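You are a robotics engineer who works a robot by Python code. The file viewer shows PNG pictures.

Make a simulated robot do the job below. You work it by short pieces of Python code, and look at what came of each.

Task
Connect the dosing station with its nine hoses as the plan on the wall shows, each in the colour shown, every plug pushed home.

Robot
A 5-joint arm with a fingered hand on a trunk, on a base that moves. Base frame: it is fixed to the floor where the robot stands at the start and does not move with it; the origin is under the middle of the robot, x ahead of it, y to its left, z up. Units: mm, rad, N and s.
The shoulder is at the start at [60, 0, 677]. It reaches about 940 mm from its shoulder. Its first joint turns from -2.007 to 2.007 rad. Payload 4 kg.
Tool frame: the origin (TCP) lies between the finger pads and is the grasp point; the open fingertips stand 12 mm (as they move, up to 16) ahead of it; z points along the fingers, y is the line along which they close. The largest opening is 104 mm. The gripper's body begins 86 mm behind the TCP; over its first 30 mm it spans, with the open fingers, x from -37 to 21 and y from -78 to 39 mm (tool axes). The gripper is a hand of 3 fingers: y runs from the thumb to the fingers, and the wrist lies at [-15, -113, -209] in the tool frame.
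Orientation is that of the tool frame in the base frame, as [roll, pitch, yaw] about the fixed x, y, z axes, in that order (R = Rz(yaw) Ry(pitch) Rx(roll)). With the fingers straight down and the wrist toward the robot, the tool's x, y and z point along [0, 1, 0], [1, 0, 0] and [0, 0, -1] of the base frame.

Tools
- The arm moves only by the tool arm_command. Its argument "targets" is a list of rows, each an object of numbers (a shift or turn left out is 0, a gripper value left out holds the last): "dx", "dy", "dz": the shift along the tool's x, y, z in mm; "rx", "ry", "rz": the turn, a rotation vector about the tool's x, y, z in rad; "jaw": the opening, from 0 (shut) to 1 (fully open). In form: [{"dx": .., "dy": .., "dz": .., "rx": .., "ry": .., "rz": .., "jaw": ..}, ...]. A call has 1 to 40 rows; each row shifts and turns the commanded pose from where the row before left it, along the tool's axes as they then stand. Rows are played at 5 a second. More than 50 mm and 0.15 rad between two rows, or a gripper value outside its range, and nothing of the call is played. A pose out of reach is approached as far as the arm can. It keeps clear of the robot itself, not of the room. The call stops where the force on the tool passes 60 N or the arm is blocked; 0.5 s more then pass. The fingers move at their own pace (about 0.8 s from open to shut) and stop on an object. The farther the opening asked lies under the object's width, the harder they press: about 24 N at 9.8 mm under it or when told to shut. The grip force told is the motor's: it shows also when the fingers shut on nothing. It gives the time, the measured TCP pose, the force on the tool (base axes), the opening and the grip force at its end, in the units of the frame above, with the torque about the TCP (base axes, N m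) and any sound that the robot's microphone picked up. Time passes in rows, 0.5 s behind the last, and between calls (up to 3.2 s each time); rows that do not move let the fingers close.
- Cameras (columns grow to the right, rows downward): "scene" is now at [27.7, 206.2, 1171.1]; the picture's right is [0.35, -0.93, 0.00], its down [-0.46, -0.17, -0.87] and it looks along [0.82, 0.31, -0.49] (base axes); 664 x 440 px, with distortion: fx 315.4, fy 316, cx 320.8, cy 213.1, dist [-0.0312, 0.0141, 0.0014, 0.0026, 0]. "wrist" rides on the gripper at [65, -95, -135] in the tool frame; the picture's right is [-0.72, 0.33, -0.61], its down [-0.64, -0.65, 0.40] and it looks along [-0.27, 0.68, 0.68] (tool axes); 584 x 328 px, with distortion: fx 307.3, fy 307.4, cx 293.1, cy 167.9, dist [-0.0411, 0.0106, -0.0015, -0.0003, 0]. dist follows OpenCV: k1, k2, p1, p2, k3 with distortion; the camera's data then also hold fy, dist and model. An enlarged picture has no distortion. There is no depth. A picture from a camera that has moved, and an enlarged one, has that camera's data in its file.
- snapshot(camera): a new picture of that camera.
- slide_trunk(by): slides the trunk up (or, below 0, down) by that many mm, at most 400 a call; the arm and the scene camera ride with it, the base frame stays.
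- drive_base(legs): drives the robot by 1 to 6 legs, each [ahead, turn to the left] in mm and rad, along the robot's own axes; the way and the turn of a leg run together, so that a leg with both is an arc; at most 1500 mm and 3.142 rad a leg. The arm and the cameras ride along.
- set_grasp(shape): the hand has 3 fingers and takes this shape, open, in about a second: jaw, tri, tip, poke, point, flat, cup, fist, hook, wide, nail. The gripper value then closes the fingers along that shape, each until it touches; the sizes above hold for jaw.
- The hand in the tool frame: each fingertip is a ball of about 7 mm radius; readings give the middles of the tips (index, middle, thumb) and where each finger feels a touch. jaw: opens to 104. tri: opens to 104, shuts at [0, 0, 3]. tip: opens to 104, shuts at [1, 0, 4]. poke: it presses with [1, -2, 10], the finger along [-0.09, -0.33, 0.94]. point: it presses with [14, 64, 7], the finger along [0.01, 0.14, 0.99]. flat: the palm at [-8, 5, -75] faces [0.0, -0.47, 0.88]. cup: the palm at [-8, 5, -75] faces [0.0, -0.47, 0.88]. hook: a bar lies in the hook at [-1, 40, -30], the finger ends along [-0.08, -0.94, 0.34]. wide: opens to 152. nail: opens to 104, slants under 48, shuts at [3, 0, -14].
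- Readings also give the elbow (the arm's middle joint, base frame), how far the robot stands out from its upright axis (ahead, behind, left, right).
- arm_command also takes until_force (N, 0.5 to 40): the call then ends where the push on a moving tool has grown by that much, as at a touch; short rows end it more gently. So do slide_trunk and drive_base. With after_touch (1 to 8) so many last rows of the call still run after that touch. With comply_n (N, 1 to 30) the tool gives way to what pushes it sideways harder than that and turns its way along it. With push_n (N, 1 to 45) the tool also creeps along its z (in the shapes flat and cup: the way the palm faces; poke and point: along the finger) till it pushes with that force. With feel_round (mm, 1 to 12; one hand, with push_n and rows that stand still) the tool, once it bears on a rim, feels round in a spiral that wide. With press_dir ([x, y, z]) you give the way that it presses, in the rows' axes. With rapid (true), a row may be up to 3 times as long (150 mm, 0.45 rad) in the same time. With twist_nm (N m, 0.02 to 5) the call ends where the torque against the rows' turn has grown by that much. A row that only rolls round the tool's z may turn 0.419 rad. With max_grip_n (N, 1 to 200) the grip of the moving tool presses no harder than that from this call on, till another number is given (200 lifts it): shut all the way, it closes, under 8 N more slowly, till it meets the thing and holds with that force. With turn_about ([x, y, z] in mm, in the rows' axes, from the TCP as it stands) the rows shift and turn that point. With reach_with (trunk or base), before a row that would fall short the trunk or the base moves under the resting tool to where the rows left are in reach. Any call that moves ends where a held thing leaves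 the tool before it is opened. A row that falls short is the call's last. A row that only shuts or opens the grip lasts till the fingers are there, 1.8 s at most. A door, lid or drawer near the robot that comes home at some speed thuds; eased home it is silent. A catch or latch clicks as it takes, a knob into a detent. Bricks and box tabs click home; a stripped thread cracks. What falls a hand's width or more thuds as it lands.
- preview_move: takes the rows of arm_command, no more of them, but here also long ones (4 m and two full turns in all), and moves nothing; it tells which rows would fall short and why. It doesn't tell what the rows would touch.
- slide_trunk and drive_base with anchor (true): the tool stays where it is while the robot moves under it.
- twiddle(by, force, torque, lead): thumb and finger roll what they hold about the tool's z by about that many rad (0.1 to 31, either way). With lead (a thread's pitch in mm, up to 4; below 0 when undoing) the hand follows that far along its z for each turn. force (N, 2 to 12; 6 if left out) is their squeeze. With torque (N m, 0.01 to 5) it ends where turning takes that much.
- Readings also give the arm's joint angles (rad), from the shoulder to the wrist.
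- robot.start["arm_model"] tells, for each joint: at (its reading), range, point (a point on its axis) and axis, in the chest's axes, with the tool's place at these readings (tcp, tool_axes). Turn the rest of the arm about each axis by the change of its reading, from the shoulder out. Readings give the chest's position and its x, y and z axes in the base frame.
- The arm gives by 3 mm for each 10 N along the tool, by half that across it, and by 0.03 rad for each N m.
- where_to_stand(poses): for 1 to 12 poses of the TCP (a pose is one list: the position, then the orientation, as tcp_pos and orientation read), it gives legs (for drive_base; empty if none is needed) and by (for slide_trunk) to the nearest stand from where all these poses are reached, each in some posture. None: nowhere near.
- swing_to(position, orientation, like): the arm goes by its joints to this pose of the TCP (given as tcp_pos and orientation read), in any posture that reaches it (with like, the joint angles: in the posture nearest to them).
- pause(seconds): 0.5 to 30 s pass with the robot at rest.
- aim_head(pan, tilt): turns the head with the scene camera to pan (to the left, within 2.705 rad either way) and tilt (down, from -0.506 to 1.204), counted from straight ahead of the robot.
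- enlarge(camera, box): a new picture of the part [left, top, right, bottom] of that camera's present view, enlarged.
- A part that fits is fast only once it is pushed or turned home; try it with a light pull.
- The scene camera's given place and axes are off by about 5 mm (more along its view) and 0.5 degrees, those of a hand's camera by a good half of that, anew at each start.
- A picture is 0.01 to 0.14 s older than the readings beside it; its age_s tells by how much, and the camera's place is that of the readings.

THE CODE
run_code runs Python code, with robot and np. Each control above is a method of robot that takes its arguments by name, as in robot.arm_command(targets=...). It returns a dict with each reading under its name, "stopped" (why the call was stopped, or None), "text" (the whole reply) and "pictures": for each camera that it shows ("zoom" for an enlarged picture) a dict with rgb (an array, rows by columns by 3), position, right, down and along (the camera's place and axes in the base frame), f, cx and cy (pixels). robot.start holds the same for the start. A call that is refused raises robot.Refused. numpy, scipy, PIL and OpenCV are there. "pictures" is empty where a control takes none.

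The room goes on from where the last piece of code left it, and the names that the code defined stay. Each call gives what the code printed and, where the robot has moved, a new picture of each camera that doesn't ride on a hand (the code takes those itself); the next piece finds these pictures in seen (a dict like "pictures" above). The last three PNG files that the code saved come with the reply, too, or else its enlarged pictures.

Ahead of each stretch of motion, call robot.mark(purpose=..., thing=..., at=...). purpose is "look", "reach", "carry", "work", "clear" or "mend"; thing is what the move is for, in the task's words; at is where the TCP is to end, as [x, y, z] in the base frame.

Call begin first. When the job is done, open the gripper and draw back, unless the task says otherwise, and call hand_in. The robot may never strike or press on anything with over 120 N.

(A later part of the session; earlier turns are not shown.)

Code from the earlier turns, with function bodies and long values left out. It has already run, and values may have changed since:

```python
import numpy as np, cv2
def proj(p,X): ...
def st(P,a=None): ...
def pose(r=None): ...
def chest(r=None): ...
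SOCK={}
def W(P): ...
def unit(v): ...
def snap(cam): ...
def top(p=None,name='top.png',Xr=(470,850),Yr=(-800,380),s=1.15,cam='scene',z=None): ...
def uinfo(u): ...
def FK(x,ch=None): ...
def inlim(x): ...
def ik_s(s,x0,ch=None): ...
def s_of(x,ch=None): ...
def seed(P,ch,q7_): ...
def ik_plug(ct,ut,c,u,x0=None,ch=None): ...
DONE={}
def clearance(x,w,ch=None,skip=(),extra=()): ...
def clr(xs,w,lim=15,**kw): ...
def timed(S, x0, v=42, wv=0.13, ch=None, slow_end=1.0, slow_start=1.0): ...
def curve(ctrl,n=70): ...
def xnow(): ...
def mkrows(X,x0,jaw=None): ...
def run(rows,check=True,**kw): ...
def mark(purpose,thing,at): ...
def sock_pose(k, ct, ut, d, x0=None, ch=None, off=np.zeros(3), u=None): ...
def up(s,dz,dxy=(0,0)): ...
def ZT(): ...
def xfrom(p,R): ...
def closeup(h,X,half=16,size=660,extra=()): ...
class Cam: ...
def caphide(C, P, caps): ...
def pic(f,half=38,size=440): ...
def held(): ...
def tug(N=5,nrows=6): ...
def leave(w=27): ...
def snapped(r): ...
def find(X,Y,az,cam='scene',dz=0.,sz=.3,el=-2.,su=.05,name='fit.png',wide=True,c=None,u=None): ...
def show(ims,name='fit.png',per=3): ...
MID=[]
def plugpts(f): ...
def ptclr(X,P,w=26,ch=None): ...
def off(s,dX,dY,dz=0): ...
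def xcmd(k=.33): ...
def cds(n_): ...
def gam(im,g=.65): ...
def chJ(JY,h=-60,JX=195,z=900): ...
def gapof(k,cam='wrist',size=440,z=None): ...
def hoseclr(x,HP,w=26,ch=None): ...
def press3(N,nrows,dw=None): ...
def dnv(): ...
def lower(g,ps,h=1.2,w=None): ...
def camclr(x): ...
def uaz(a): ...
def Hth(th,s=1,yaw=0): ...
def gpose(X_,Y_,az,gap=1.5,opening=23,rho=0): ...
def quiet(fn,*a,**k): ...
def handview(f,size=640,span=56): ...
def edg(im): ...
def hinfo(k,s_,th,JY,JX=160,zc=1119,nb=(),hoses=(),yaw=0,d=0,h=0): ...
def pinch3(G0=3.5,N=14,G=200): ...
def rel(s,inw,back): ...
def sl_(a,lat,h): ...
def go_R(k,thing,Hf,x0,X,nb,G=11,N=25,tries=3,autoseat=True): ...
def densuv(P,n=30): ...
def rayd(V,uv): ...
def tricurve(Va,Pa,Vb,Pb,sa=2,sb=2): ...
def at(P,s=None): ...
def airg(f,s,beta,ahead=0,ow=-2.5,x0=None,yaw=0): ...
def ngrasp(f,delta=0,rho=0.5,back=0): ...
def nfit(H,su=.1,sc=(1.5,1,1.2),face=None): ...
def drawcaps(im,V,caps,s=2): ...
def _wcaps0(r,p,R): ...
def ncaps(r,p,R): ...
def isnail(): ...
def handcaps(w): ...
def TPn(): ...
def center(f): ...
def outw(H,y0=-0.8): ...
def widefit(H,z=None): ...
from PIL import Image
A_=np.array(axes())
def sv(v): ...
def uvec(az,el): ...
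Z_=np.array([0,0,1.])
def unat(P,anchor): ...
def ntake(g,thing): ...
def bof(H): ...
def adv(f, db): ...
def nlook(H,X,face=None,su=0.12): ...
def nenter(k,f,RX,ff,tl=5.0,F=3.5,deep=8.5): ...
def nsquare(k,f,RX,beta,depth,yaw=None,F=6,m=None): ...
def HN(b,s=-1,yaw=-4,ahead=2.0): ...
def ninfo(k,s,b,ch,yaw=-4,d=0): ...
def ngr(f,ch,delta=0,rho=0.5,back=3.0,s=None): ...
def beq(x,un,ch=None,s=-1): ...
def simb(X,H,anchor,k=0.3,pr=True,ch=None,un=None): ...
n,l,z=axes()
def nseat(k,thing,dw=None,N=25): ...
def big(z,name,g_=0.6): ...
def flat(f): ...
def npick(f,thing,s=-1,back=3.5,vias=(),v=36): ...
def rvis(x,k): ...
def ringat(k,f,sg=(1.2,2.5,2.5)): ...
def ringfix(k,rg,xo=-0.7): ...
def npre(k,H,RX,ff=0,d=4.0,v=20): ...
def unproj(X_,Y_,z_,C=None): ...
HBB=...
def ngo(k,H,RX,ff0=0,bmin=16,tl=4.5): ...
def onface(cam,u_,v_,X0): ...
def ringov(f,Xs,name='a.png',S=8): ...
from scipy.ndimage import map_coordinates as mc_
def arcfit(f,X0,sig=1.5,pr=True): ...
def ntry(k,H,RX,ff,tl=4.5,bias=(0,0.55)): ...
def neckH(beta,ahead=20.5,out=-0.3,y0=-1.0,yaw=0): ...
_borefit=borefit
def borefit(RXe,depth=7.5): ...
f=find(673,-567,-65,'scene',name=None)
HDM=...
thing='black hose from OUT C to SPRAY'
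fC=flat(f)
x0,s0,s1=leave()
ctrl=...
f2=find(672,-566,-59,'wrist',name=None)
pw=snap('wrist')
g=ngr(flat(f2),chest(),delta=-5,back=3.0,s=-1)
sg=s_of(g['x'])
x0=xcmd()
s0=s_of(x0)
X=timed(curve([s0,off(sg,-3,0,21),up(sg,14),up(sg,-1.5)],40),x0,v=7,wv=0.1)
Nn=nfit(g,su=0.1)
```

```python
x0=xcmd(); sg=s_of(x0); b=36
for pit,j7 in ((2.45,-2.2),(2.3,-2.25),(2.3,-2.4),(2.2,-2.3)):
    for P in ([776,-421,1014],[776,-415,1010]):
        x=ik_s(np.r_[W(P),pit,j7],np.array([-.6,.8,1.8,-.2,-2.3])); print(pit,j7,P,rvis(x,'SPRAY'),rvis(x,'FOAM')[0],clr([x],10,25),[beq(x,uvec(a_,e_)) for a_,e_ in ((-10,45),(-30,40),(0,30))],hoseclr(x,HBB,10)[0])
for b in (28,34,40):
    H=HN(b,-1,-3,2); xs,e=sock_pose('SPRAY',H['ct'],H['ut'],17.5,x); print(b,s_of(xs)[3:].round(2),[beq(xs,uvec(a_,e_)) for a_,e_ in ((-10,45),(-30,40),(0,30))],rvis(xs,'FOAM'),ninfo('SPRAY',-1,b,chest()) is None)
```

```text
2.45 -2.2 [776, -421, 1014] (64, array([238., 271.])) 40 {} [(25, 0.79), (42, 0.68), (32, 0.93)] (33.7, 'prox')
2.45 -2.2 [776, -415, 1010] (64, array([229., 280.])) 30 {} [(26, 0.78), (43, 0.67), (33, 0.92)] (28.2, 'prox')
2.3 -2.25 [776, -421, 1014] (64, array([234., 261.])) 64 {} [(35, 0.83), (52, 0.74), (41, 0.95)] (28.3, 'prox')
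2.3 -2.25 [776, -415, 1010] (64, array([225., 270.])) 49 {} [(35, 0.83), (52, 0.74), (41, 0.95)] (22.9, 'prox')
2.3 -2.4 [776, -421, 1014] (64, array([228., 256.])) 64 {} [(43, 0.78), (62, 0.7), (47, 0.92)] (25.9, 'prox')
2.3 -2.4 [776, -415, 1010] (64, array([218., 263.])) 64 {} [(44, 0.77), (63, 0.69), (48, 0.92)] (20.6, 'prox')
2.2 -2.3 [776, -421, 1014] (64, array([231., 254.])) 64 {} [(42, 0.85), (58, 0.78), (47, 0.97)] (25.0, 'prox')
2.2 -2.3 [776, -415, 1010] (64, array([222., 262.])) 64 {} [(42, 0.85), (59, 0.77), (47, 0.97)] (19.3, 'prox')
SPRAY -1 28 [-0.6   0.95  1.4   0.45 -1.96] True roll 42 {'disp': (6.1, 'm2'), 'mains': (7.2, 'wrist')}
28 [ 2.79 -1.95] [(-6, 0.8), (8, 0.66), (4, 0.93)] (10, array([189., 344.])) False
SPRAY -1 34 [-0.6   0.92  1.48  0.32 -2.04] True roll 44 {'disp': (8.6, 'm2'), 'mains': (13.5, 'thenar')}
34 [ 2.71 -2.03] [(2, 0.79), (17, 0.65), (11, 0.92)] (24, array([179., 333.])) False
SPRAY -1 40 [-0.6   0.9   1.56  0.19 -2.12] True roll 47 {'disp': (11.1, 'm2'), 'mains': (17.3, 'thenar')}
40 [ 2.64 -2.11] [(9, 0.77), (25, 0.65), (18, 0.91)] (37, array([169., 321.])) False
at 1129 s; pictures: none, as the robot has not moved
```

```python
sv_=np.r_[W([776,-423,1017]),2.3,-2.3]
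mid=[(668,-570,845,2.13,-1.05),(605,-525,880,2.05,-1.3),(600,-475,1000,2.05,-1.75),(695,-428,1065,2.2,-2.15)]
ctrl=[sg]+[np.r_[W(m[:3]),m[3],m[4]] for m in mid]+[sv_]
X=timed(curve(ctrl,100),x0,v=30,wv=0.115); print(len(X),all(inlim(x) for x in X),clr(X[2:],10,15),[(hoseclr(x,HDM,10)[0][0],hoseclr(x,HBB,10)[0][0]) for x in X[:-1:2]])
assert all(inlim(x) for x in X)
mark('carry',thing,ctrl[-1][:3])
r=run(mkrows(X,x0),False,max_grip_n=24)
MID[:]=[]
Nn=widefit(HN(36,-1,-3,1.5)); print(outw(Nn),uinfo(Nn['u']))
rg=ringat('SPRAY',Nn)
Nn=nfit(Nn,su=.2); print(outw(Nn),uinfo(Nn['u']),Nn['frac'])
show([pic(Nn),rg['im']])
```

```text
19 True {} [(1.4, 50.7), (15.5, 62.0), (50.8, 93.8), (81.0, 107.5), (112.9, 115.5), (137.1, 114.6), (151.8, 100.3), (133.8, 63.3), (116.4, 37.4)]
t 1133.5 stop None tcp [855.3, 223.6, 1018.0] st [ 775.9 -423.7 1018. ] ori [-1.859, 0.594, -1.44] F [-0.3, -0.2, -0.6] M [0.0, -0.01, 0.01] w 10.0 gf 10.9 q [-0.651  0.822  1.95  -0.471 -2.293] chest [329.5, -193.4, 1278.4]
  > touch: [[3.3, 7.7, -13.0], -, [4.0, -9.0, -14.6]]
   wide [  1.7  -0.9 -14.7] out -1.11 ahead 0.67 beta 35.1 yaw 1.0 0.93
out -1.11 ahead 0.67 beta 35.1 yaw 1.0 az 19.3 el 18.2
SPRAY ring [-0.9   0.65  0.82] 87 90 view [ 0.93  0.09 -0.36]
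in hand [  1.81  -1.06 -14.86] beta 35.1 yaw 1.0 az 19.3 el 18.2 inl [105] 0.94
out -1.11 ahead 0.65 beta 35.1 yaw 1.0 az 19.3 el 18.2 0.9375
at 1134 s; pictures: scene, fit.png
```

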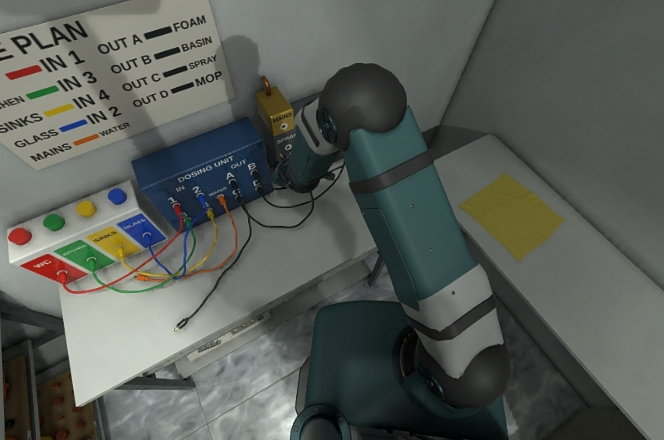

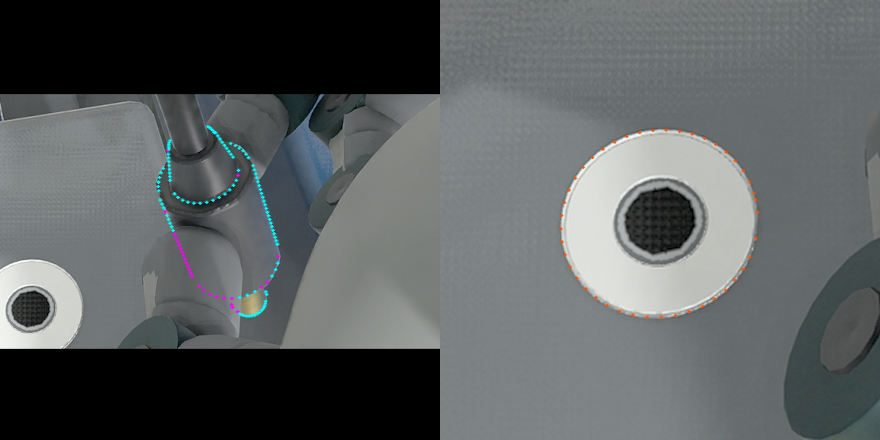

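```python
def npre(k,H,RX,ff=0,d=4.0,v=20,tl=0):
    Hp=adv(H,ff); x0=xfrom(*H['pose']); ch=chest()
    lat=Hp['u']-n*(Hp['u']@n); u=unit(n+unit(lat)*np.tan(np.radians(tl)))
    xs,e=ik_plug(Hp['ct'],Hp['ut'],RX-d*n-25.2*u,u,x0,ch); assert e<.1 and inlim(xs)
    ss=s_of(xs); s0=s_of(x0); m=0.25*s0+0.75*ss; m[:3]-=n*max(0,(m[:3]-ss[:3])@n+9)
    X=timed(curve([s0,m,ss],30),x0,v=v,wv=0.13); print(len(X),clr(X,10,6))
    mark('carry',thing,ss[:3]); run(mkrows(X,x0),False)
    return nlook(Hp,RX)
def ngo(k,H,RX,ff0=0,bmin=16,tl=4.5,tl0=0,bias=0.5):
    f0=nlook(H,RX)
    if not held(): return f0,RX,False
    f=npre(k,f0,RX,ff0,tl=tl0); X,na,_=arcfit(f,RX,sig=1.0)
    if na<8: X=RX
    f2=nlook(f,X); d=bof(f2)-bof(f)
    if not held() or f2['frac']<0.72 or bof(f2)<bmin: return f2,X,False
    ff=float(np.clip(1.3*d,-4.5,4.5)) if abs(d)>0.45 else 0.0
    print('   ff',round(ff,1))
    nenter(k,f2,X+bias*z,ff,tl=tl)
    if not held(): return f2,X,False
    f=nlook(adv(f2,ff),X,face=X,su=0.1); X2,na,_=arcfit(f,X,sig=1.0)
    if na>=8: X=X2
    f['err']=st(f['c']+25.2*f['u']-X); print('   tip-ring',f['err'].round(1))
    return f,X,f['err'][0]>2.6 and f['frac']>0.65
RX=ringfix('SPRAY',rg); print(st(RX-SOCK['SPRAY']))
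f,RX4,ok=ngo('SPRAY',Nn,RX,-4.0,bmin=20,tl=5.5,tl0=4); print(ok)
show([pic(q) for q in MID[-3:]]+[closeup(f,RX4)])
```

```text
[-0.7    0.672  0.746]
   t 1133.5 out -1.11 ahead 0.66 beta 35.1 yaw 1.0 az 19.3 el 18.2 fit 0.94 err [-25.9  37.8  18.4]
8 {}
t 1135.7 stop None tcp [890.5, 208.9, 998.8] st [ 791.5 -458.5  998.8] ori [-2.286, 0.432, -1.943] F [1.2, 0.0, -0.3] M [0.0, -0.04, -0.01] w 10.7 gf 11.0 q [-0.6    0.874  1.616  0.175 -1.995] chest [329.3, -193.4, 1278.4]
  > touch: [[2.9, 7.8, -14.0], -, [2.4, -8.5, -15.5]]
   t 1135.7 out -0.95 ahead 0.57 beta 33.7 yaw 0.3 az 0.8 el 1.0 fit 0.95 err [-4.7 -2.4 -3.9]
   arc [ 0.04 -0.46] 5 of 8 (np.float64(-66.0), np.float64(-38.0))
   t 1135.7 out -0.96 ahead 0.59 beta 33.6 yaw 0.3 az 0.8 el 1.1 fit 0.98 err [-4.8 -2.4 -3.8]
   ff 0.0
t 1137.7 stop stopped in row 8: the force on the tool changed by as much as was asked; the commanded pose now lies on the row's line, as far along as the tool got tcp [895.9, 217.6, 1002.9] st [ 801.3 -455.9 1002.9] ori [-2.288, 0.434, -1.943] F [0.9, -1.0, 1.2] M [0.08, -0.03, 0.01] w 10.0 gf 17.8 q [-0.604  0.883  1.58   0.201 -1.99 ] chest [329.4, -193.6, 1278.5]
  > touch: [[7.4, 7.0, -14.6], -, [4.4, -8.6, -14.8]]
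   t 1137.7 out -0.71 ahead 1.43 beta 34.2 yaw -3.4 az -2.1 el 3.0 fit 0.98 err [ 4.2 -0.1  0.1]
   arc [-0.35 -0.31] 7 of 8 (np.float64(-18.0), np.float64(10.0))
   tip-ring [ 4.2 -0.1  0.1]
True
at 1138 s; pictures: scene, fit.png
```

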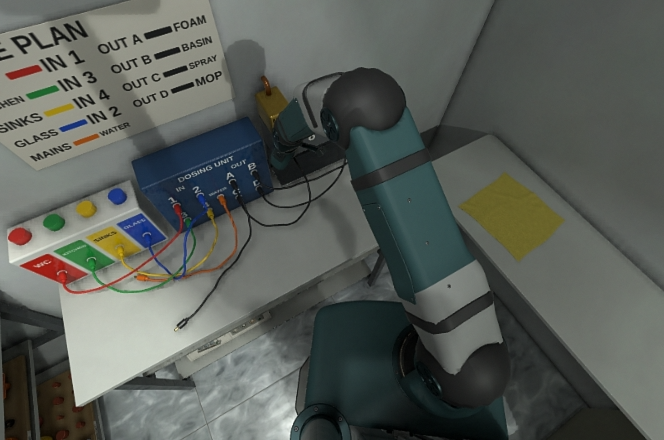

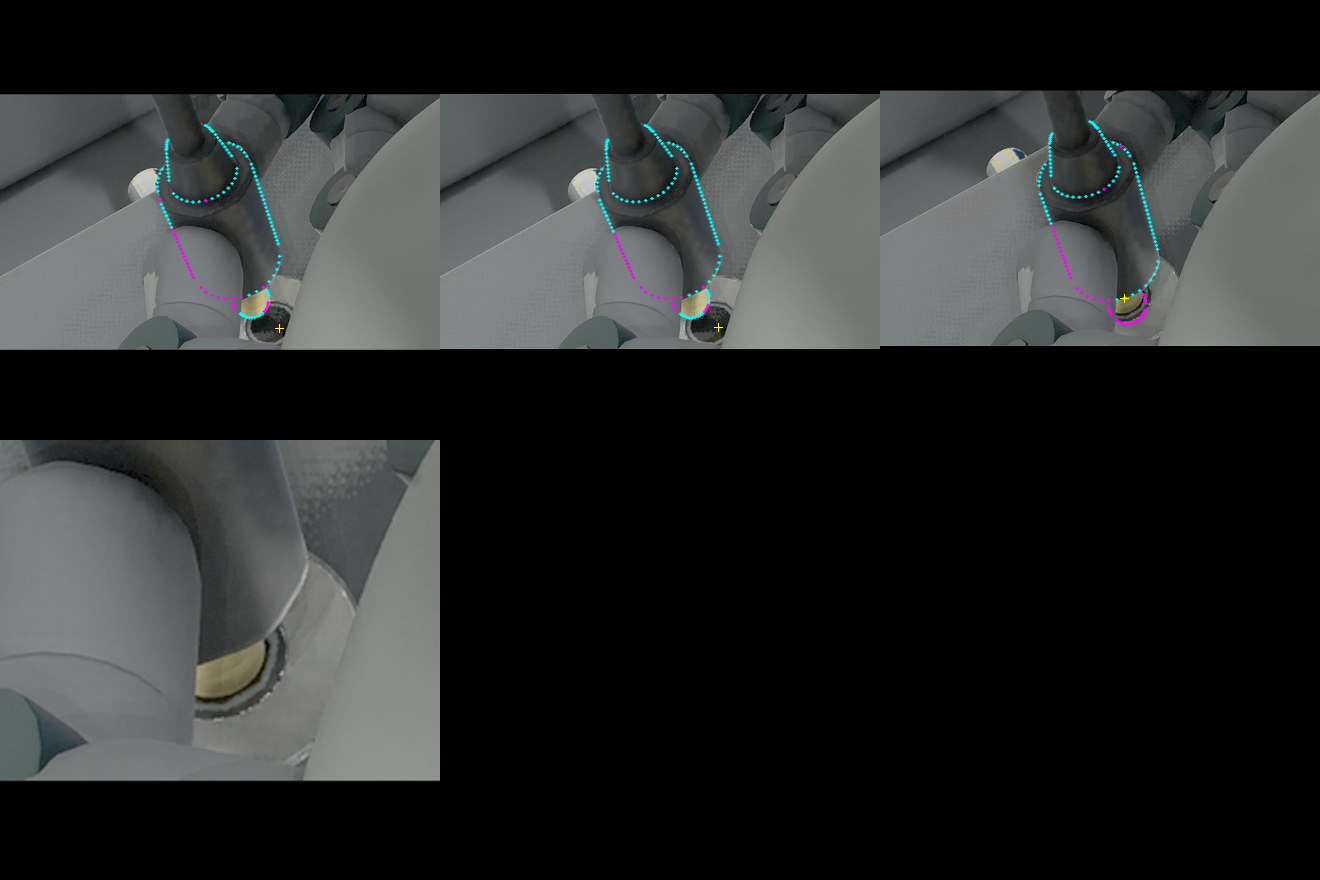

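```python
def nseat(k,thing,dw=None,N=24):
    mark('work',thing,SOCK[k]-12*n)
    r=press3(N,7,dw=dw); ok=snapped(r)
    for i in range(1):
        if ok or not held(): break
        F=np.array(r['force']); Fl=F-n*(F@n); d=0.42*Fl; d*=min(1,2.5/max(np.linalg.norm(d),1e-6)); print('side',(A_@Fl).round(1))
        if np.linalg.norm(Fl)>9: break
        r=press3(N+4,6,dw=d); ok=snapped(r)
    if not ok: print('NO SNAP'); return False
    tug(4,7)
    mark('clear',thing,pose()[0]); run([dict(jaw=0.25)],False); DONE[k]=thing
    return True
lat=f['u']-n*(f['u']@n)
ok=nseat('SPRAY',thing,dw=23*lat)
print(ok)
f=_borefit(RX4,13 if ok else 9); show([pic(f)])
```

```text
t 1140.0 stop None tcp [903.3, 225.7, 1001.1] st [ 812.3 -455.1 1001.1] ori [-2.291, 0.425, -1.942] F [-12.5, -10.3, -6.2] M [0.03, -0.03, 0.18] w 10.5 gf 24.4 q [-0.606  0.918  1.511  0.243 -1.993] chest [329.1, -195.2, 1279.1]
  > mean force: [-10.77, -9.18, -5.96]
  > touch: [[0.7, 6.3, -11.2], -, [6.0, -9.2, -15.1]]
  > heard: snap
   tips [3.3, 11.8, -14.0] [6.8, -13.8, -15.9] mid [-9.1, -2.8, -59.6]
t 1141.8 stop None tcp [901.5, 223.4, 1002.8] st [ 809.4 -455.5 1002.8] ori [-2.287, 0.431, -1.942] F [0.6, 3.4, -4.6] M [-0.06, 0.03, 0.01] w 9.2 gf 23.9 q [-0.604  0.901  1.543  0.22  -1.991] chest [330.3, -193.9, 1279.0]
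  > mean force: [0.43, 1.78, -4.95]
  > touch: [[0.7, 8.6, -10.5], -, [2.7, -8.0, -14.3]]
   tips [3.0, 11.8, -13.4] [4.6, -12.7, -16.6] mid [-9.1, -2.8, -59.6]
    pull 2.8
t 1143.6 stop None tcp [900.4, 222.0, 1002.6] st [ 807.6 -455.8 1002.6] ori [-2.287, 0.432, -1.942] F [-0.3, 0.5, -0.2] M [0.01, -0.02, -0.01] w 27.0 gf 0.1 q [-0.602  0.902  1.541  0.222 -1.991] chest [329.2, -194.2, 1278.5]
  > mean force: [0.11, 0.81, -1.33]
True
   arc [-0.63 -1.57] 26 of 26 (np.float64(-10.0), np.float64(90.0))
   out -1.62 ahead -0.93 beta 35.1 yaw 0.0 az -0.3 el 0.1 [105] 0.95 tip-ring [11.3 -0.2  1.3]
at 1144 s; pictures: scene, fit.png
```

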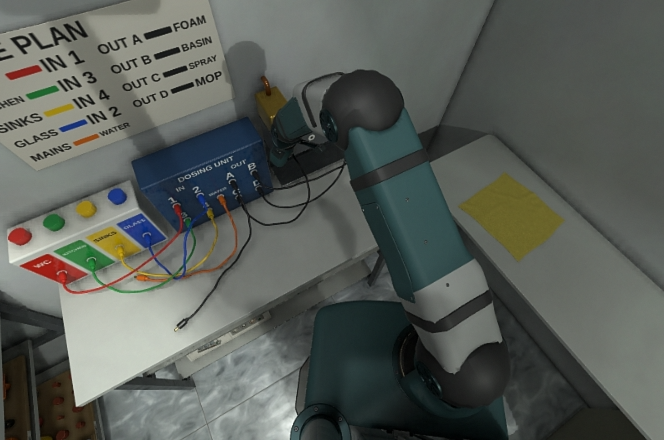

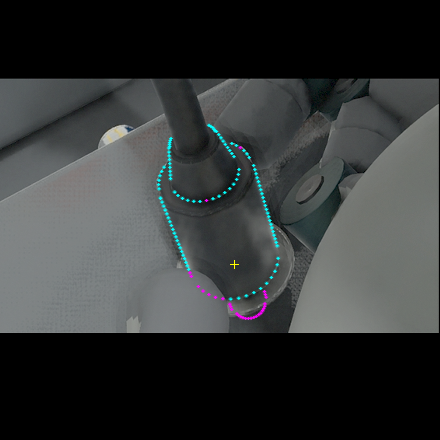

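```python
print(cds('seed'))
ps=snap('scene'); fA=find(540,30,105,'scene',name=None); fO=find(725,95,45,'scene',name=None)
top(Xr=(450,850),Yr=(-560,200),s=1.7,p=ps)
def rgrasp(c,u,ch,j7=2.9,back=3.0,rho=0.5,delta=0):
    # R-type nail grip, hand turned round (thumb away from the robot)
    global seed
    old=seed
    def sd(P,ch_,q): 
        x=old(P,ch_,q); return np.array([x[0],1.1,1.2,1.3,j7])
    seed=sd
    try: return ngr(dict(c=c,u=u),ch,delta=delta,rho=rho,back=back,s=-1)
    finally: seed=old
zc=chest()[0][2]
for JY in (-20,-80,-140):
    ch_=chJ(JY,-20,160,zc); g=rgrasp(fA['c'],flat(fA)['u'],ch_); print('JY',JY,g['x'].round(2),g['beta'],g['ok'])
    for b in (25,35): ninfo('FOAM',-1,b,ch_); ninfo('MAINS',-1,b,ch_)
```

```text
seed: ch 1 [] .T P, ch 0 [] - @ build_list0 (60, 0, 0) list_extend - =>d; np .array np .arctan2 d 1 [] d 0 [] C2 unary_negati 0.4 1.4 0.8 q7_ build_list5 C1 return_value 


plug [539.3  31.8 829.7] az 106.2 el -3.3 [136] 1.0 shift [-0.7  1.8  0. ]
plug [725.4  97.8 829.7] az 52.8 el -0.1 [144] 0.98 shift [0.4 2.8 0. ]
JY -20 [-0.51  1.28  1.5   1.03  2.99] 5.4 False
FOAM -1 25 [ 0.29  1.57  0.21  0.9  -2.6 ] False roll 58 {'disp': (15.2, 'm2'), 'mains': (19.1, 'wrist'), 'plug SPRAY': (2.2, 'palm')}
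MAINS -1 25 [ 0.2   1.19  0.67  0.93 -2.48] True roll 52 {'disp': (19.8, 'mid'), 'mains': (4.9, 'm2')}
FOAM -1 35 [ 0.29  1.44  0.49  0.66 -2.74] True roll 64 {'disp': (9.0, 'm2'), 'mains': (22.0, 'wrist'), 'plug SPRAY': (1.1, 'palm')}
MAINS -1 35 [ 0.2   1.05  1.    0.58 -2.64] True roll 60 {'disp': (18.5, 'mid'), 'mains': (9.1, 'm2')}
JY -80 [-0.67  1.3   1.44  1.06  3.19] -1.8 False
FOAM -1 25 [ 0.23  1.45  0.41  0.92 -2.51] True roll 52 {'disp': (4.9, 'm2'), 'mains': (0.7, 'wrist'), 'plug SPRAY': (5.2, 'palm')}
MAINS -1 25 [ 0.13  1.05  0.93  0.82 -2.4 ] True roll 50 {'disp': (20.2, 'mid'), 'mains': (4.9, 'm2')}
FOAM -1 35 [ 0.23  1.25  0.87  0.5  -2.67] True roll 61 {'disp': (9.0, 'm2'), 'mains': (22.0, 'wrist'), 'plug SPRAY': (2.8, 'palm')}
MAINS -1 35 [ 0.13  0.95  1.17  0.53 -2.56] True roll 58 {'disp': (19.0, 'mid'), 'mains': (9.1, 'm2')}
JY -140 [-0.82  1.35  1.31  1.15  3.38] -8.4 False
FOAM -1 25 [ 0.16  1.25  0.82  0.74 -2.43] True roll 51 {'disp': (4.9, 'm2'), 'mains': (0.7, 'wrist'), 'plug SPRAY': (6.8, 'm1')}
MAINS -1 25 [ 0.05  0.96  1.1   0.75 -2.32] True roll 48 {'disp': (20.7, 'mid'), 'mains': (4.9, 'm2')}
FOAM -1 35 [ 0.16  1.14  1.08  0.43 -2.59] True roll 59 {'disp': (9.0, 'm2'), 'mains': (22.0, 'wrist'), 'plug SPRAY': (4.6, 'palm')}
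MAINS -1 35 [ 0.05  0.88  1.3   0.49 -2.47] True roll 55 {'disp': (19.5, 'mid'), 'mains': (9.1, 'm2')}
at 1144 s; pictures: top.png
```

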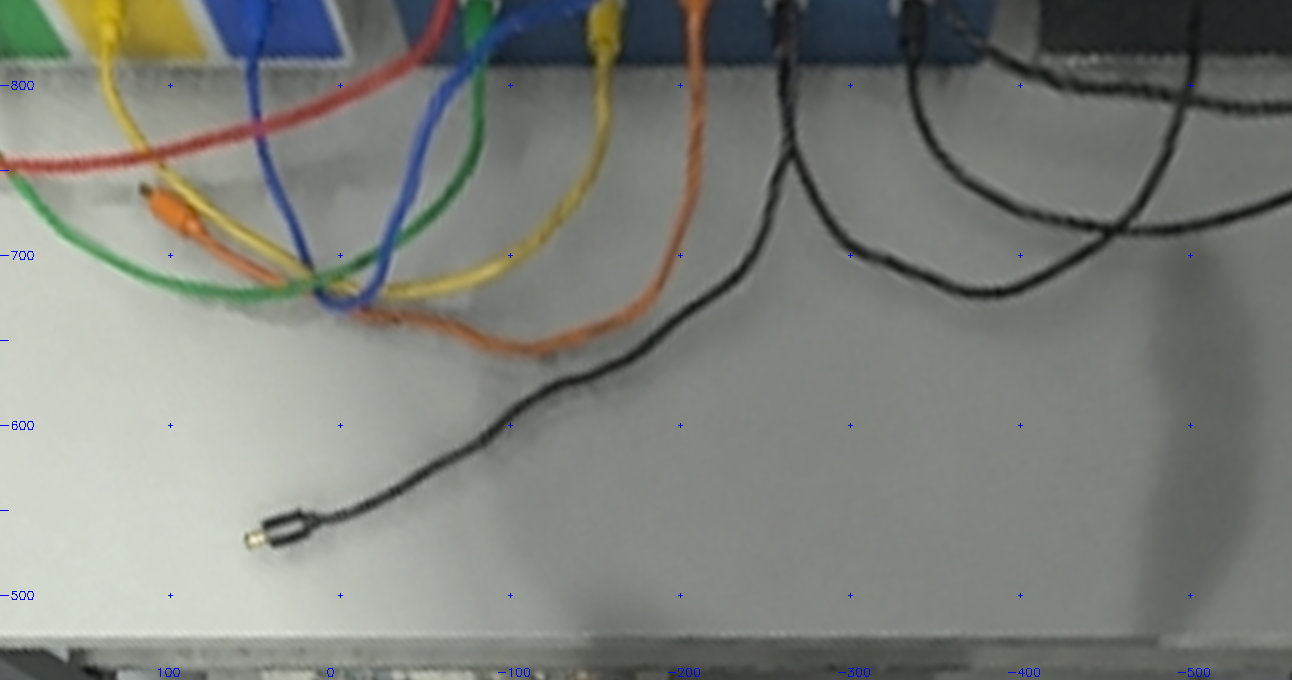

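```python
ch=chest()
HCS=np.array([[778,-260,881],unproj(745,-270,875),unproj(700,-305,868),unproj(680,-370,875),unproj(690,-415,895),unproj(720,-462,930),unproj(770,-490,975),unproj(830,-503,1000),[778,-450,1011]]); print(HCS.round(0))
for b in (25,30,35,40):
    xs=ninfo('FOAM',-1,b,ch); print('   ',hoseclr(xs,HCS,10)[0])
g=ngr(flat(fA),ch,s=1); print(g['x'].round(3),g['beta'],g['ok'])
# set-down poses, hand turned round
for P in ((590,-540),(575,-560)):
  for pit in (3.15,3.35,3.5,3.63):
    for j7 in (-2.93,):
        x=ik_s(np.r_[W([*P,830]),pit,j7],np.array([-.3,1.1,1.2,1.2,-2.9])); p_,R_=FK(x)
        t=R_.T@Z_; bb=np.degrees(np.arctan2(-t[0],t[2]))%180; bb=bb-180 if bb>90 else bb
        H=HN(bb,1,0,3); c=clearance(x,27)['table']
        print(P,pit,x.round(2),inlim(x),'b',round(bb),uinfo(R_@H['ut']),'plug above low pt',round(float((p_+R_@H['ct'])[2]-ZT()-c[0]),1),str(c[1]),hoseclr(x,HDM,27)[0],hoseclr(x,HCS,27)[0],clr([x],27,30).keys())
```

```text
[[ 778. -260.  881.]
 [ 718. -268.  875.]
 [ 679. -302.  868.]
 [ 657. -363.  875.]
 [ 656. -401.  895.]
 [ 664. -436.  930.]
 [ 681. -447.  975.]
 [ 714. -450. 1000.]
 [ 778. -450. 1011.]]
FOAM -1 25 [-0.48  0.99  1.32  0.53 -2.05] True roll 43 {'disp': (4.9, 'm2'), 'mains': (3.3, 'wrist'), 'plug SPRAY': (11.5, 'm1')}
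    (15.6, 'm1')
FOAM -1 30 [-0.48  0.96  1.4   0.41 -2.12] True roll 45 {'disp': (7.0, 'm2'), 'mains': (13.3, 'wrist'), 'plug SPRAY': (12.6, 'm1')}
    (14.4, 'm1')
FOAM -1 35 [-0.48  0.93  1.47  0.3  -2.19] True roll 48 {'disp': (9.0, 'm2'), 'plug SPRAY': (12.9, 'm1')}
    (13.4, 'palm')
FOAM -1 40 [-0.48  0.92  1.54  0.19 -2.26] True roll 51 {'disp': (11.1, 'm2'), 'plug SPRAY': (14.6, 'm1')}
    (12.0, 'palm')
[-1.417  1.273  1.707 -0.608  0.656] 25.1 True
(590, -540) 3.15 [-0.37  1.08  1.85  0.21 -2.93] True b 0 az -116.8 el 0.0 plug above low pt 22.5 mid (75.5, 'tprox') (79.3, 'wrist') dict_keys(['table'])
(590, -540) 3.35 [-0.37  1.13  1.68  0.54 -2.93] True b 3 az -115.5 el -0.0 plug above low pt 17.5 tip (67.2, 'thenar') (60.0, 'wrist') dict_keys(['table'])
(590, -540) 3.5 [-0.37  1.19  1.53  0.78 -2.93] True b 4 az -114.9 el -0.0 plug above low pt 14.7 tip (49.6, 'wrist') (48.3, 'wrist') dict_keys(['table'])
(590, -540) 3.63 [-0.37  1.26  1.37  0.99 -2.93] True b 6 az -114.6 el 0.0 plug above low pt 12.1 tip (31.4, 'wrist') (41.8, 'wrist') dict_keys(['table'])
(575, -560) 3.15 [-0.32  1.08  1.88  0.19 -2.93] True b 0 az -119.8 el 0.0 plug above low pt 22.5 mid (95.7, 'tprox') (100.6, 'wrist') dict_keys(['table'])
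(575, -560) 3.35 [-0.32  1.12  1.71  0.52 -2.93] True b 3 az -118.4 el 0.0 plug above low pt 17.5 tip (77.7, 'wrist') (83.8, 'wrist') dict_keys(['table'])
(575, -560) 3.5 [-0.32  1.18  1.56  0.76 -2.93] True b 4 az -117.8 el 0.0 plug above low pt 14.7 tip (56.6, 'wrist') (73.9, 'wrist') dict_keys(['table'])
(575, -560) 3.63 [-0.32  1.25  1.41  0.97 -2.93] True b 6 az -117.5 el 0.0 plug above low pt 12.1 tip (37.4, 'wrist') (68.5, 'wrist') dict_keys(['table'])
at 1144 s; pictures: none, as the robot has not moved
```

```python
thing='black hose from OUT A to FOAM'; k='FOAM'
x0,s0,s1=leave(); g=ngr(flat(fA),chest(),s=1,back=3.5); sg=s_of(g['x'])
ctrl=[s0,s1,np.r_[W([700,-390,1090]),2.7,-1.4],np.r_[W([590,-150,1050]),2.6,-0.1],np.r_[W([540,25,940]),2.4,0.62],up(sg,60),up(sg,18)]
X=timed(curve(ctrl,110),x0,v=44,wv=0.14); print(len(X),all(inlim(x) for x in X),clr(X,27,15),min(hoseclr(x,HCS,27)[0] for x in X))
assert all(inlim(x) for x in X)
mark('reach',thing,sg[:3]); run(mkrows(X,x0,27),False)
f2=find(539.3,31.8,106,'wrist',name=None); im=gapof('SPRAY','scene')
show([pic(f2)])
```

```text
22 True {'disp': (5.7, 'tprox', 0), 'mains': (10.4, 'tprox', 0), 'plug SPRAY': (4.5, 'ttip', 0)} (15.5, 'ttip')
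t 1148.3 stop None tcp [369.4, 394.2, 836.3] st [539.2  33.7 836.3] ori [3.136, -0.439, 2.611] F [0.3, 0.7, 0.6] M [0.01, 0.03, -0.02] w 26.6 gf 0.1 q [-1.417  1.216  1.745 -0.586  0.658] chest [329.0, -194.2, 1278.5]
plug [538.2  31.6 829.7] az 105.6 el -3.2 [110] 0.96 shift [-1.1 -0.2  0. ]
SPRAY gap to SOCK 0.4 to ring 0.6 [95] 0.96 ring [0.2 0.2 0.4] 63 63
at 1148 s; pictures: scene, fit.png
```

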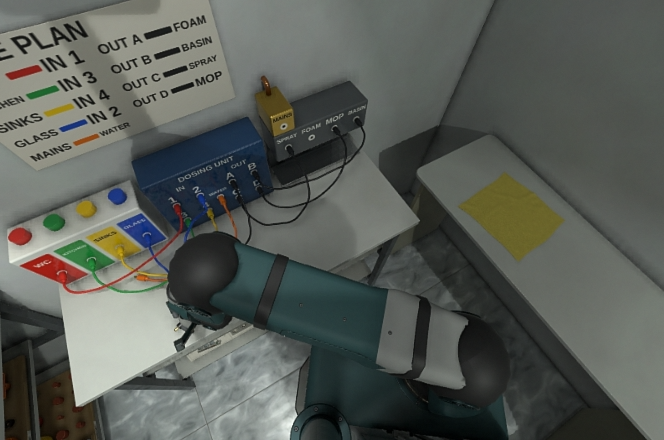

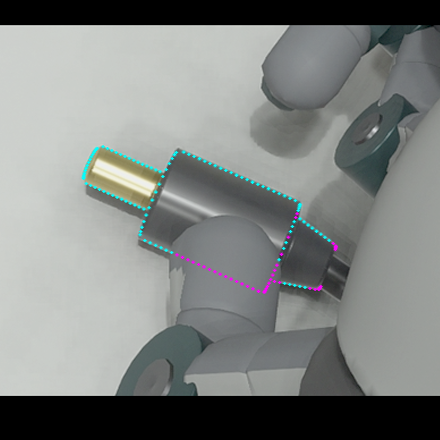

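```python
g=ngr(flat(f2),chest(),s=1,back=3.5)
Nn=ntake(g,thing)
x0=xcmd(); sg=s_of(x0)
mid=[(533,22,870,2.45,0.55),(480,-100,1010,2.8,-0.25),(445,-290,1050,3.05,-1.3),(500,-470,1000,3.3,-2.45),(588,-532,890,3.5,-2.9),(592,-535,845,3.5,-2.92)]
ctrl=[sg]+[np.r_[W(m[:3]),m[3],m[4]] for m in mid]
X=timed(curve(ctrl,110),x0,v=32,wv=0.135); print(len(X),all(inlim(x) for x in X),clr(X[2:],10,15),min(hoseclr(x,HCS,10)[0] for x in X))
for x in X[::3]:
    p_,R_=FK(x); d=st(p_-(SOCK['A']-34*n)); print(st(p_).round(0),x.round(2),round(np.linalg.norm(d)),round(np.degrees(np.arctan2(d[1],d[0]))),uinfo(R_@HN(5,1)['ut']))
```

```text
t 1150.5 stop None tcp [369.8, 393.1, 814.5] st [538.7  32.6 814.5] ori [3.124, -0.449, 2.607] F [-0.2, -0.6, 1.6] M [-0.02, -0.02, 0.0] w 26.6 gf 0.0 q [-1.415  1.281  1.709 -0.628  0.665] chest [329.1, -194.3, 1278.5]
  > touch: [-, [-10.8, 0.7, -23.8], -]
t 1152.4 stop None tcp [370.5, 392.6, 813.5] st [538.9  31.7 813.5] ori [3.124, -0.449, 2.607] F [-0.6, 0.0, 1.8] M [-0.07, 0.01, -0.01] w 12.3 gf 5.9 q [-1.415  1.283  1.705 -0.628  0.665] chest [329.0, -194.6, 1278.5]
  > mean force: [0.71, 0.24, 2.44]
  > touch: [[3.5, 6.6, -13.9], -, [0.7, -11.8, -13.3]]
in hand [  5.3    0.48 -12.73] beta 23.1 yaw -1.8 az 107.5 el 2.6 inl [87] 0.69
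out -1.63 ahead 2.89 beta 23.1 yaw -1.8 0.6850393700787402 [539.6  30.4 828.1] az 107.5 el 2.6
30 True {} (45.6, 'wrist')
[538.  31. 818.] [-1.41  1.27  1.72 -0.62  0.65] 405 130 az 110.6 el 20.0
[526.   5. 881.] [-1.41  1.03  1.88 -0.42  0.44] 375 134 az 118.2 el 10.3
[502. -51. 953.] [-1.38  0.76  2.04 -0.14  0.07] 347 143 az 134.4 el -2.4
[ 480. -118. 1003.] [-1.34  0.56  2.16  0.08 -0.34] 333 155 az 154.7 el -9.7
[ 462. -201. 1031.] [-1.25  0.41  2.3   0.22 -0.81] 329 169 az 177.2 el -11.0
[ 457. -295. 1039.] [-1.07  0.34  2.4   0.32 -1.35] 332 -174 az -161.4 el -6.3
[ 474. -386. 1023.] [-0.8   0.4   2.37  0.41 -1.91] 334 -157 az -144.4 el 0.6
[ 510. -465.  986.] [-0.55  0.6   2.18  0.53 -2.43] 338 -143 az -129.1 el 4.0
[ 561. -513.  922.] [-0.43  0.88  1.85  0.71 -2.76] 337 -131 az -117.0 el 3.0
[ 590. -533.  859.] [-0.38  1.11  1.58  0.8  -2.91] 349 -125 az -111.1 el 1.0
at 1152 s; pictures: scene, 1788_zoom.png
```

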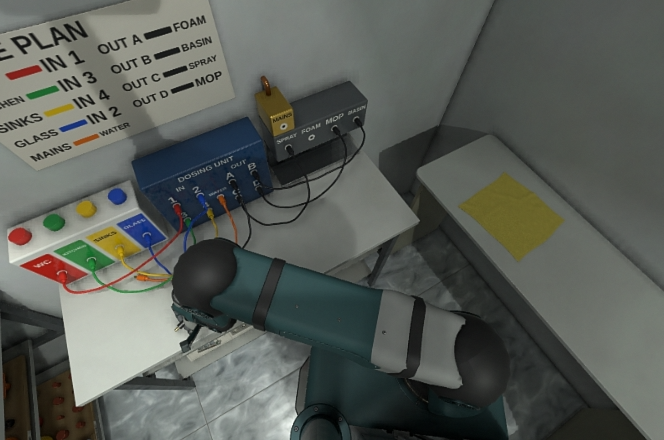

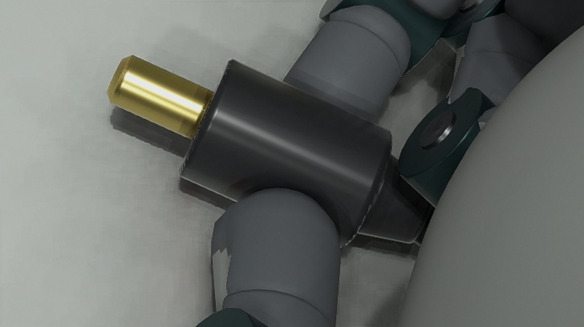

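```python
mark('carry',thing,ctrl[-1][:3])
r=run(mkrows(X,x0),False,max_grip_n=24)
Nn=widefit(HN(5,1,0,3.5)); print(outw(Nn),uinfo(Nn['u']))
show([pic(Nn)])
pw=snap('wrist'); Image.fromarray(pw['rgb']).resize((1168,656),Image.LANCZOS).save('c.png')
```

```text
t 1159.4 stop None tcp [796.5, 15.3, 845.0] st [ 590.3 -535.   845. ] ori [-2.845, -0.078, -1.269] F [-0.2, -0.2, -0.3] M [-0.05, 0.03, 0.03] w 9.3 gf 24.0 q [-0.382  1.15   1.557  0.792 -2.918] chest [329.2, -194.3, 1278.5]
  > touch: [[4.3, 7.0, -14.1], -, [4.3, -9.2, -14.6]]
   wide [  8.  -1. -15.] out -1.93 ahead 4.73 beta 13.9 yaw -3.1 0.94
out -1.93 ahead 4.73 beta 13.9 yaw -3.1 az -109.0 el -8.0
at 1161 s; pictures: scene, fit.png, c.png
```

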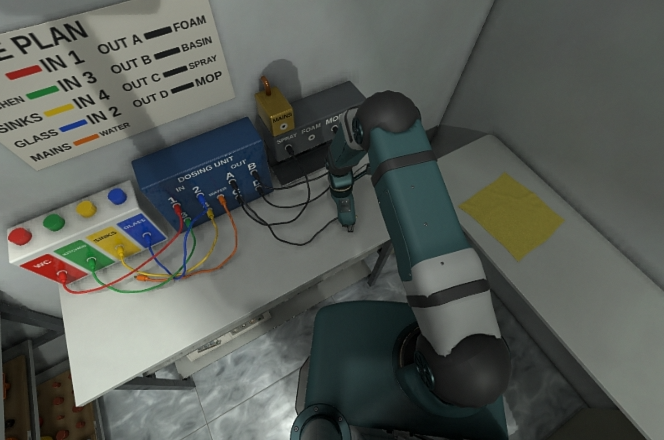

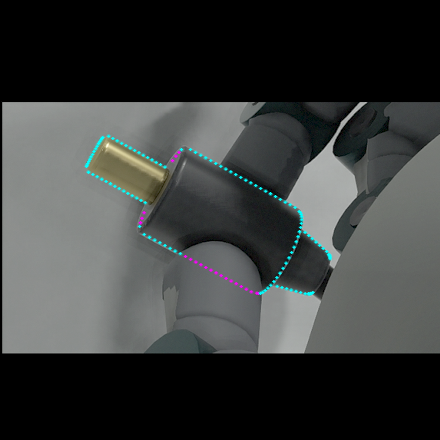

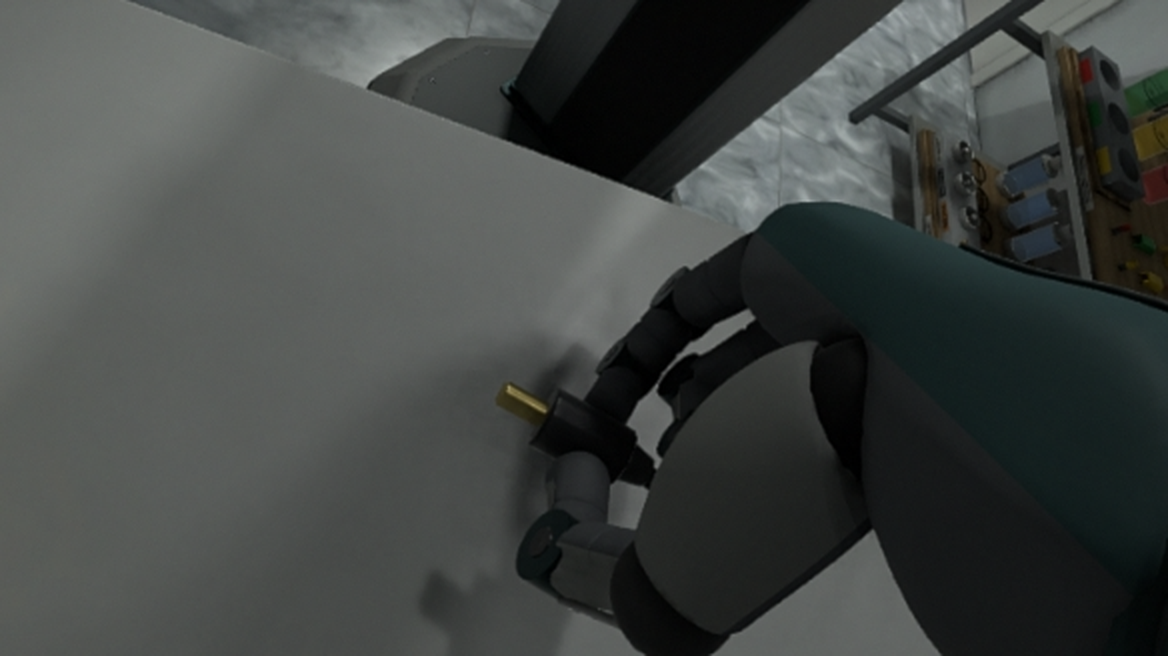

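```python
x0=xcmd(); s0=s_of(x0); dz=-(clearance(x0,27)['table'][0]-1.0); print(dz)
X=timed(curve([s0,up(s0,dz)],20),x0,v=10,wv=0.1)
mark('carry',thing,up(s0,dz)[:3])
run(mkrows(X,x0)+[dict(jaw=0.26),{}],False)
f=find(590,-537,-105,'wrist',name=None); show([pic(f)])
ps=snap('scene'); top(Xr=(450,850),Yr=(-780,-200),s=2.1,p=ps)
```

```text
-23.423980856494723
t 1163.7 stop None tcp [796.0, 14.8, 823.1] st [ 589.6 -535.   823.1] ori [-2.845, -0.078, -1.27] F [0.0, 0.4, -0.8] M [0.0, 0.02, -0.01] w 28.5 gf 0.1 q [-0.38   1.206  1.522  0.771 -2.92 ] chest [329.2, -194.3, 1278.5]
  > mean force: [0.22, -0.32, -0.01]
plug [ 588.1 -544.7  829.7] az -82.8 el -6.1 [89] 0.63 shift [-1.9 -7.7 -0. ]
at 1164 s; pictures: scene, fit.png, top.png
```

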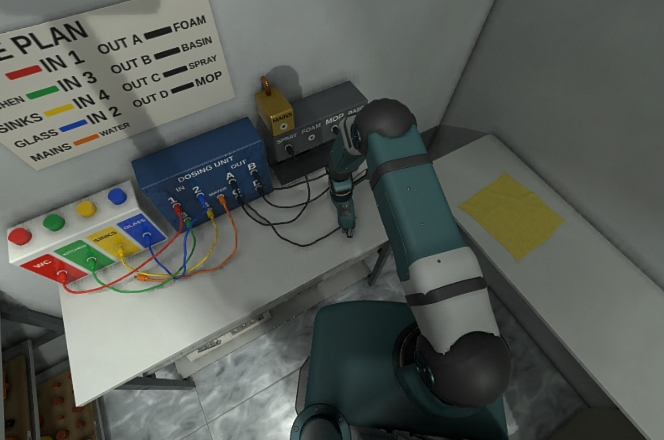

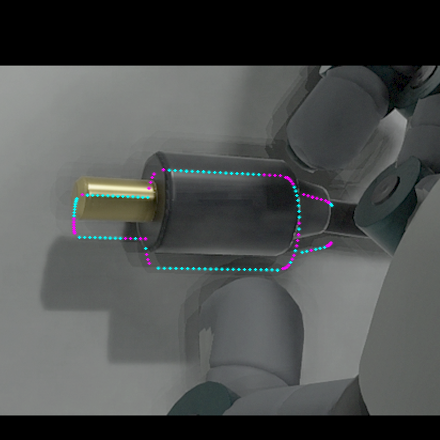

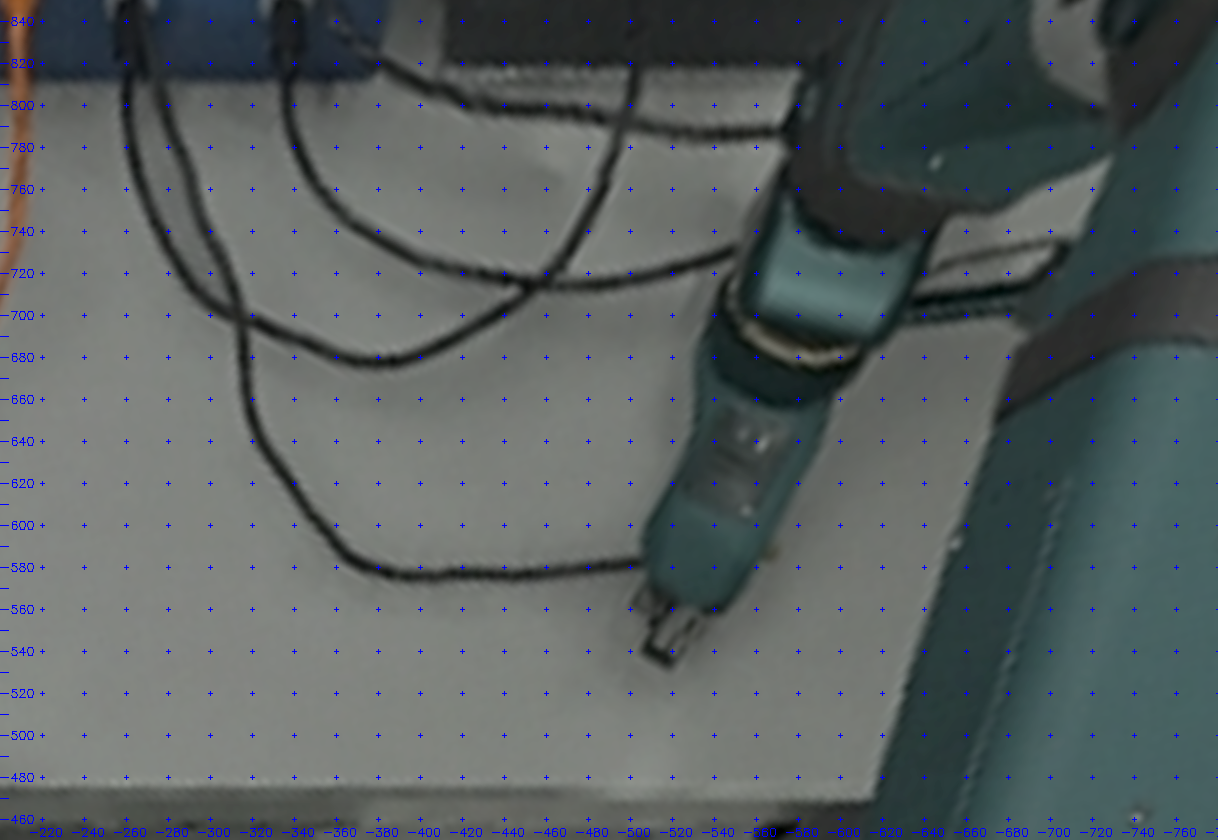

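```python
fF=dict(c=W([585.5,-545,829.7]),u=uvec(-85,0))
g=ngr(fF,chest(),s=-1,back=3.5); sg=s_of(g['x']); x0=xnow(); s0=s_of(x0); print(g['beta'],sg[3:])
ctrl=[s0,up(s0,45),np.r_[W([580,-542,885]),3.0,-1.9],up(sg,62),up(sg,22)]
X=timed(curve(ctrl,100),x0,v=30,wv=0.14); print(len(X),all(inlim(x) for x in X),clr(X[1:],27,12),min(hoseclr(x,HCS,27)[0] for x in X),min(hoseclr(x,HDM,27)[0] for x in X),ptclr(X,plugpts(fF),27))
assert all(inlim(x) for x in X)
mark('reach',thing,sg[:3]); run(mkrows(X,x0,27),False)
f2=find(585.5,-545,-85,'wrist',name=None); show([pic(f2)])
```

```text
19.0 [ 2.419 -0.514]
24 True {} (43.9, 'wrist') (49.7, 'prox') (4.9, 'tip', 0)
t 1169.2 stop None tcp [803.3, 3.2, 837.1] st [ 586.9 -548.5  837.1] ori [3.128, 0.334, 2.412] F [0.1, 0.4, -0.3] M [-0.01, 0.0, 0.02] w 27.9 gf 0.0 q [-0.311  1.11   2.115 -0.81  -0.515] chest [329.2, -194.4, 1278.5]
plug [ 584.3 -546.5  829.7] az -83.1 el -0.5 [91] 0.88 shift [-1.2 -1.5  0. ]
at 1169 s; pictures: scene, fit.png
```

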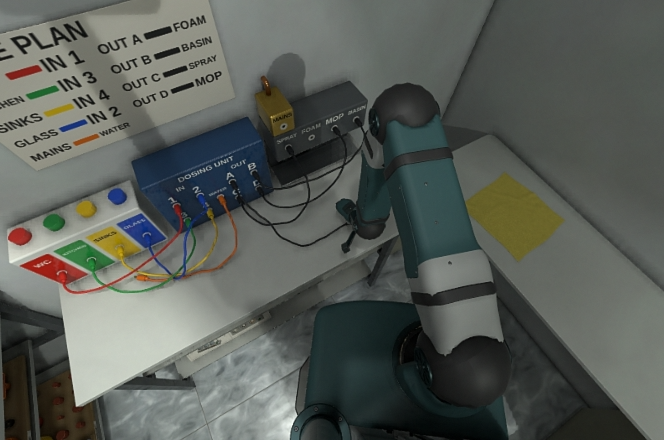

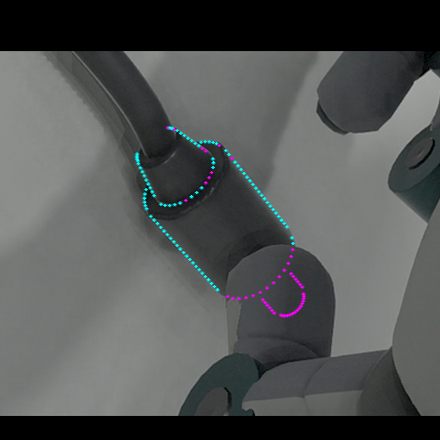

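```python
g=ngr(flat(f2),chest(),s=-1,back=3.5)
Nn=ntake(g,thing)
def borecirc(f,X0,sig=1.5,pr=True,r0=4.05):
    cam=f['cam']; G=f['raw']['rgb'].astype(float).mean(2); X=X0.copy(); c,u=f['c'],f['u']; pc=[(c-12*u,c+4*u,8.7),(c+11*u,c+22*u,4.1)]
    for rng in (2.4,1.2,0.6):
        E=[];D=[]
        for a in np.radians(np.arange(0,360,6)):
            d=np.cos(a)*l+np.sin(a)*z; rr=np.arange(r0-rng-1.0,r0+rng+0.71,0.05); P=X+rr[:,None]*d; uv=proj(cam.p,P)
            if uv[:,1].max()>G.shape[0]-2 or uv[:,0].max()>G.shape[1]-2 or uv.min()<1: continue
            I=mc_(G,[uv[:,1],uv[:,0]],order=1); k_=np.arange(20,len(rr)-12)
            s=np.array([(I[i+3:i+11].mean()+4)/(I[i-19:i-3].mean()+4) for i in k_]); i=k_[s.argmax()]
            if s.max()<1.9 or s.argmax() in (0,len(k_)-1): continue
            lo,hi=I[i-19:i-3].mean(),I[i+3:i+11].max(); j=np.arange(i-8,i+8); w=np.clip((hi-I[j])/(hi-lo),0,1); re=rr[i-8]+0.05*w.sum()
            if caphide(cam.C,np.array([X+re*d,X+(re-1)*d]),pc).any(): continue
            E.append(re-r0); D.append([np.cos(a),np.sin(a)])
        if len(E)<6:
            if pr: print('   bore: none',len(E))
            return X0,0
        E=np.array(E);D=np.array(D); w=np.ones(len(E)); e0=st(X-X0)[1:]
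        for it in range(8):
            dx=np.linalg.lstsq(np.r_[D*w[:,None]/0.45,np.eye(2)/sig],np.r_[E*w/0.45,-e0/sig],rcond=None)[0]; w=1/np.sqrt(1+((E-D@dx)/0.25)**2)
        X=X+dx[0]*l+dx[1]*z
    a=np.degrees(np.arctan2(D[:,1],D[:,0]))[w>0.7]
    if pr: print('   bore',st(X-X0).round(2)[1:],len(a),'of',len(E),np.sort(a).round().astype(int)[[0,-1]] if len(a) else '')
    return X,len(a)
qs=[q for q in MID if q.get('t')==1135.7]
Xb,nb_=borecirc(qs[0],RX); borecirc(qs[1],RX); ringov(qs[0],[RX,Xb])
x0=xcmd(); sg=s_of(x0)
mid=[(582,-540,865,2.28,-0.8),(595,-535,970,2.15,-1.45),(680,-535,1058,2.25,-2.1),(765,-538,1022,2.35,-2.36)]
ctrl=[sg]+[np.r_[W(m[:3]),m[3],m[4]] for m in mid]
X=timed(curve(ctrl,100),x0,v=28,wv=0.115); print(len(X),all(inlim(x) for x in X),clr(X[2:],10,25),min(hoseclr(x,HCS,10)[0] for x in X),min(hoseclr(x,HDM,10)[0] for x in X))
```

```text
t 1171.5 stop stopped in row 7: the force on the tool changed by as much as was asked; the commanded pose now lies on the row's line, as far along as the tool got tcp [803.4, 2.1, 815.3] st [ 586.3 -549.3  815.3] ori [3.137, 0.355, 2.44] F [-0.7, -0.2, 1.2] M [0.04, -0.01, 0.03] w 27.7 gf 0.0 q [-0.311  1.18   2.073 -0.841 -0.552] chest [329.1, -194.4, 1278.5]
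  > touch: [[6.8, 15.3, -6.9], -, -]
t 1173.2 stop None tcp [803.2, 2.2, 814.9] st [ 586.2 -549.1  814.9] ori [3.137, 0.355, 2.44] F [-0.5, 0.3, 1.5] M [0.03, 0.04, 0.03] w 13.7 gf 6.3 q [-0.311  1.182  2.072 -0.843 -0.55 ] chest [329.0, -194.3, 1278.5]
  > mean force: [0.3, 0.67, 3.0]
  > touch: [[3.6, 7.4, -12.9], -, [4.7, -8.2, -15.6]]
in hand [  0.01   0.12 -13.73] beta 20.2 yaw -2.0 az -85.6 el 0.4 inl [79] 0.78
out -1.60 ahead 1.72 beta 20.2 yaw -2.0 0.7821782178217822 [ 584.4 -544.9  827.6] az -85.6 el 0.4
   bore [-0.8 -1.8] 36 of 41 [-174  180]
   bore [-0.81 -1.8 ] 34 of 39 [-174  180]
22 True {'table': (20.2, 'tprox', 0)} (18.4, 'palm') (62.1, 'prox')
at 1173 s; pictures: scene, a.png
```

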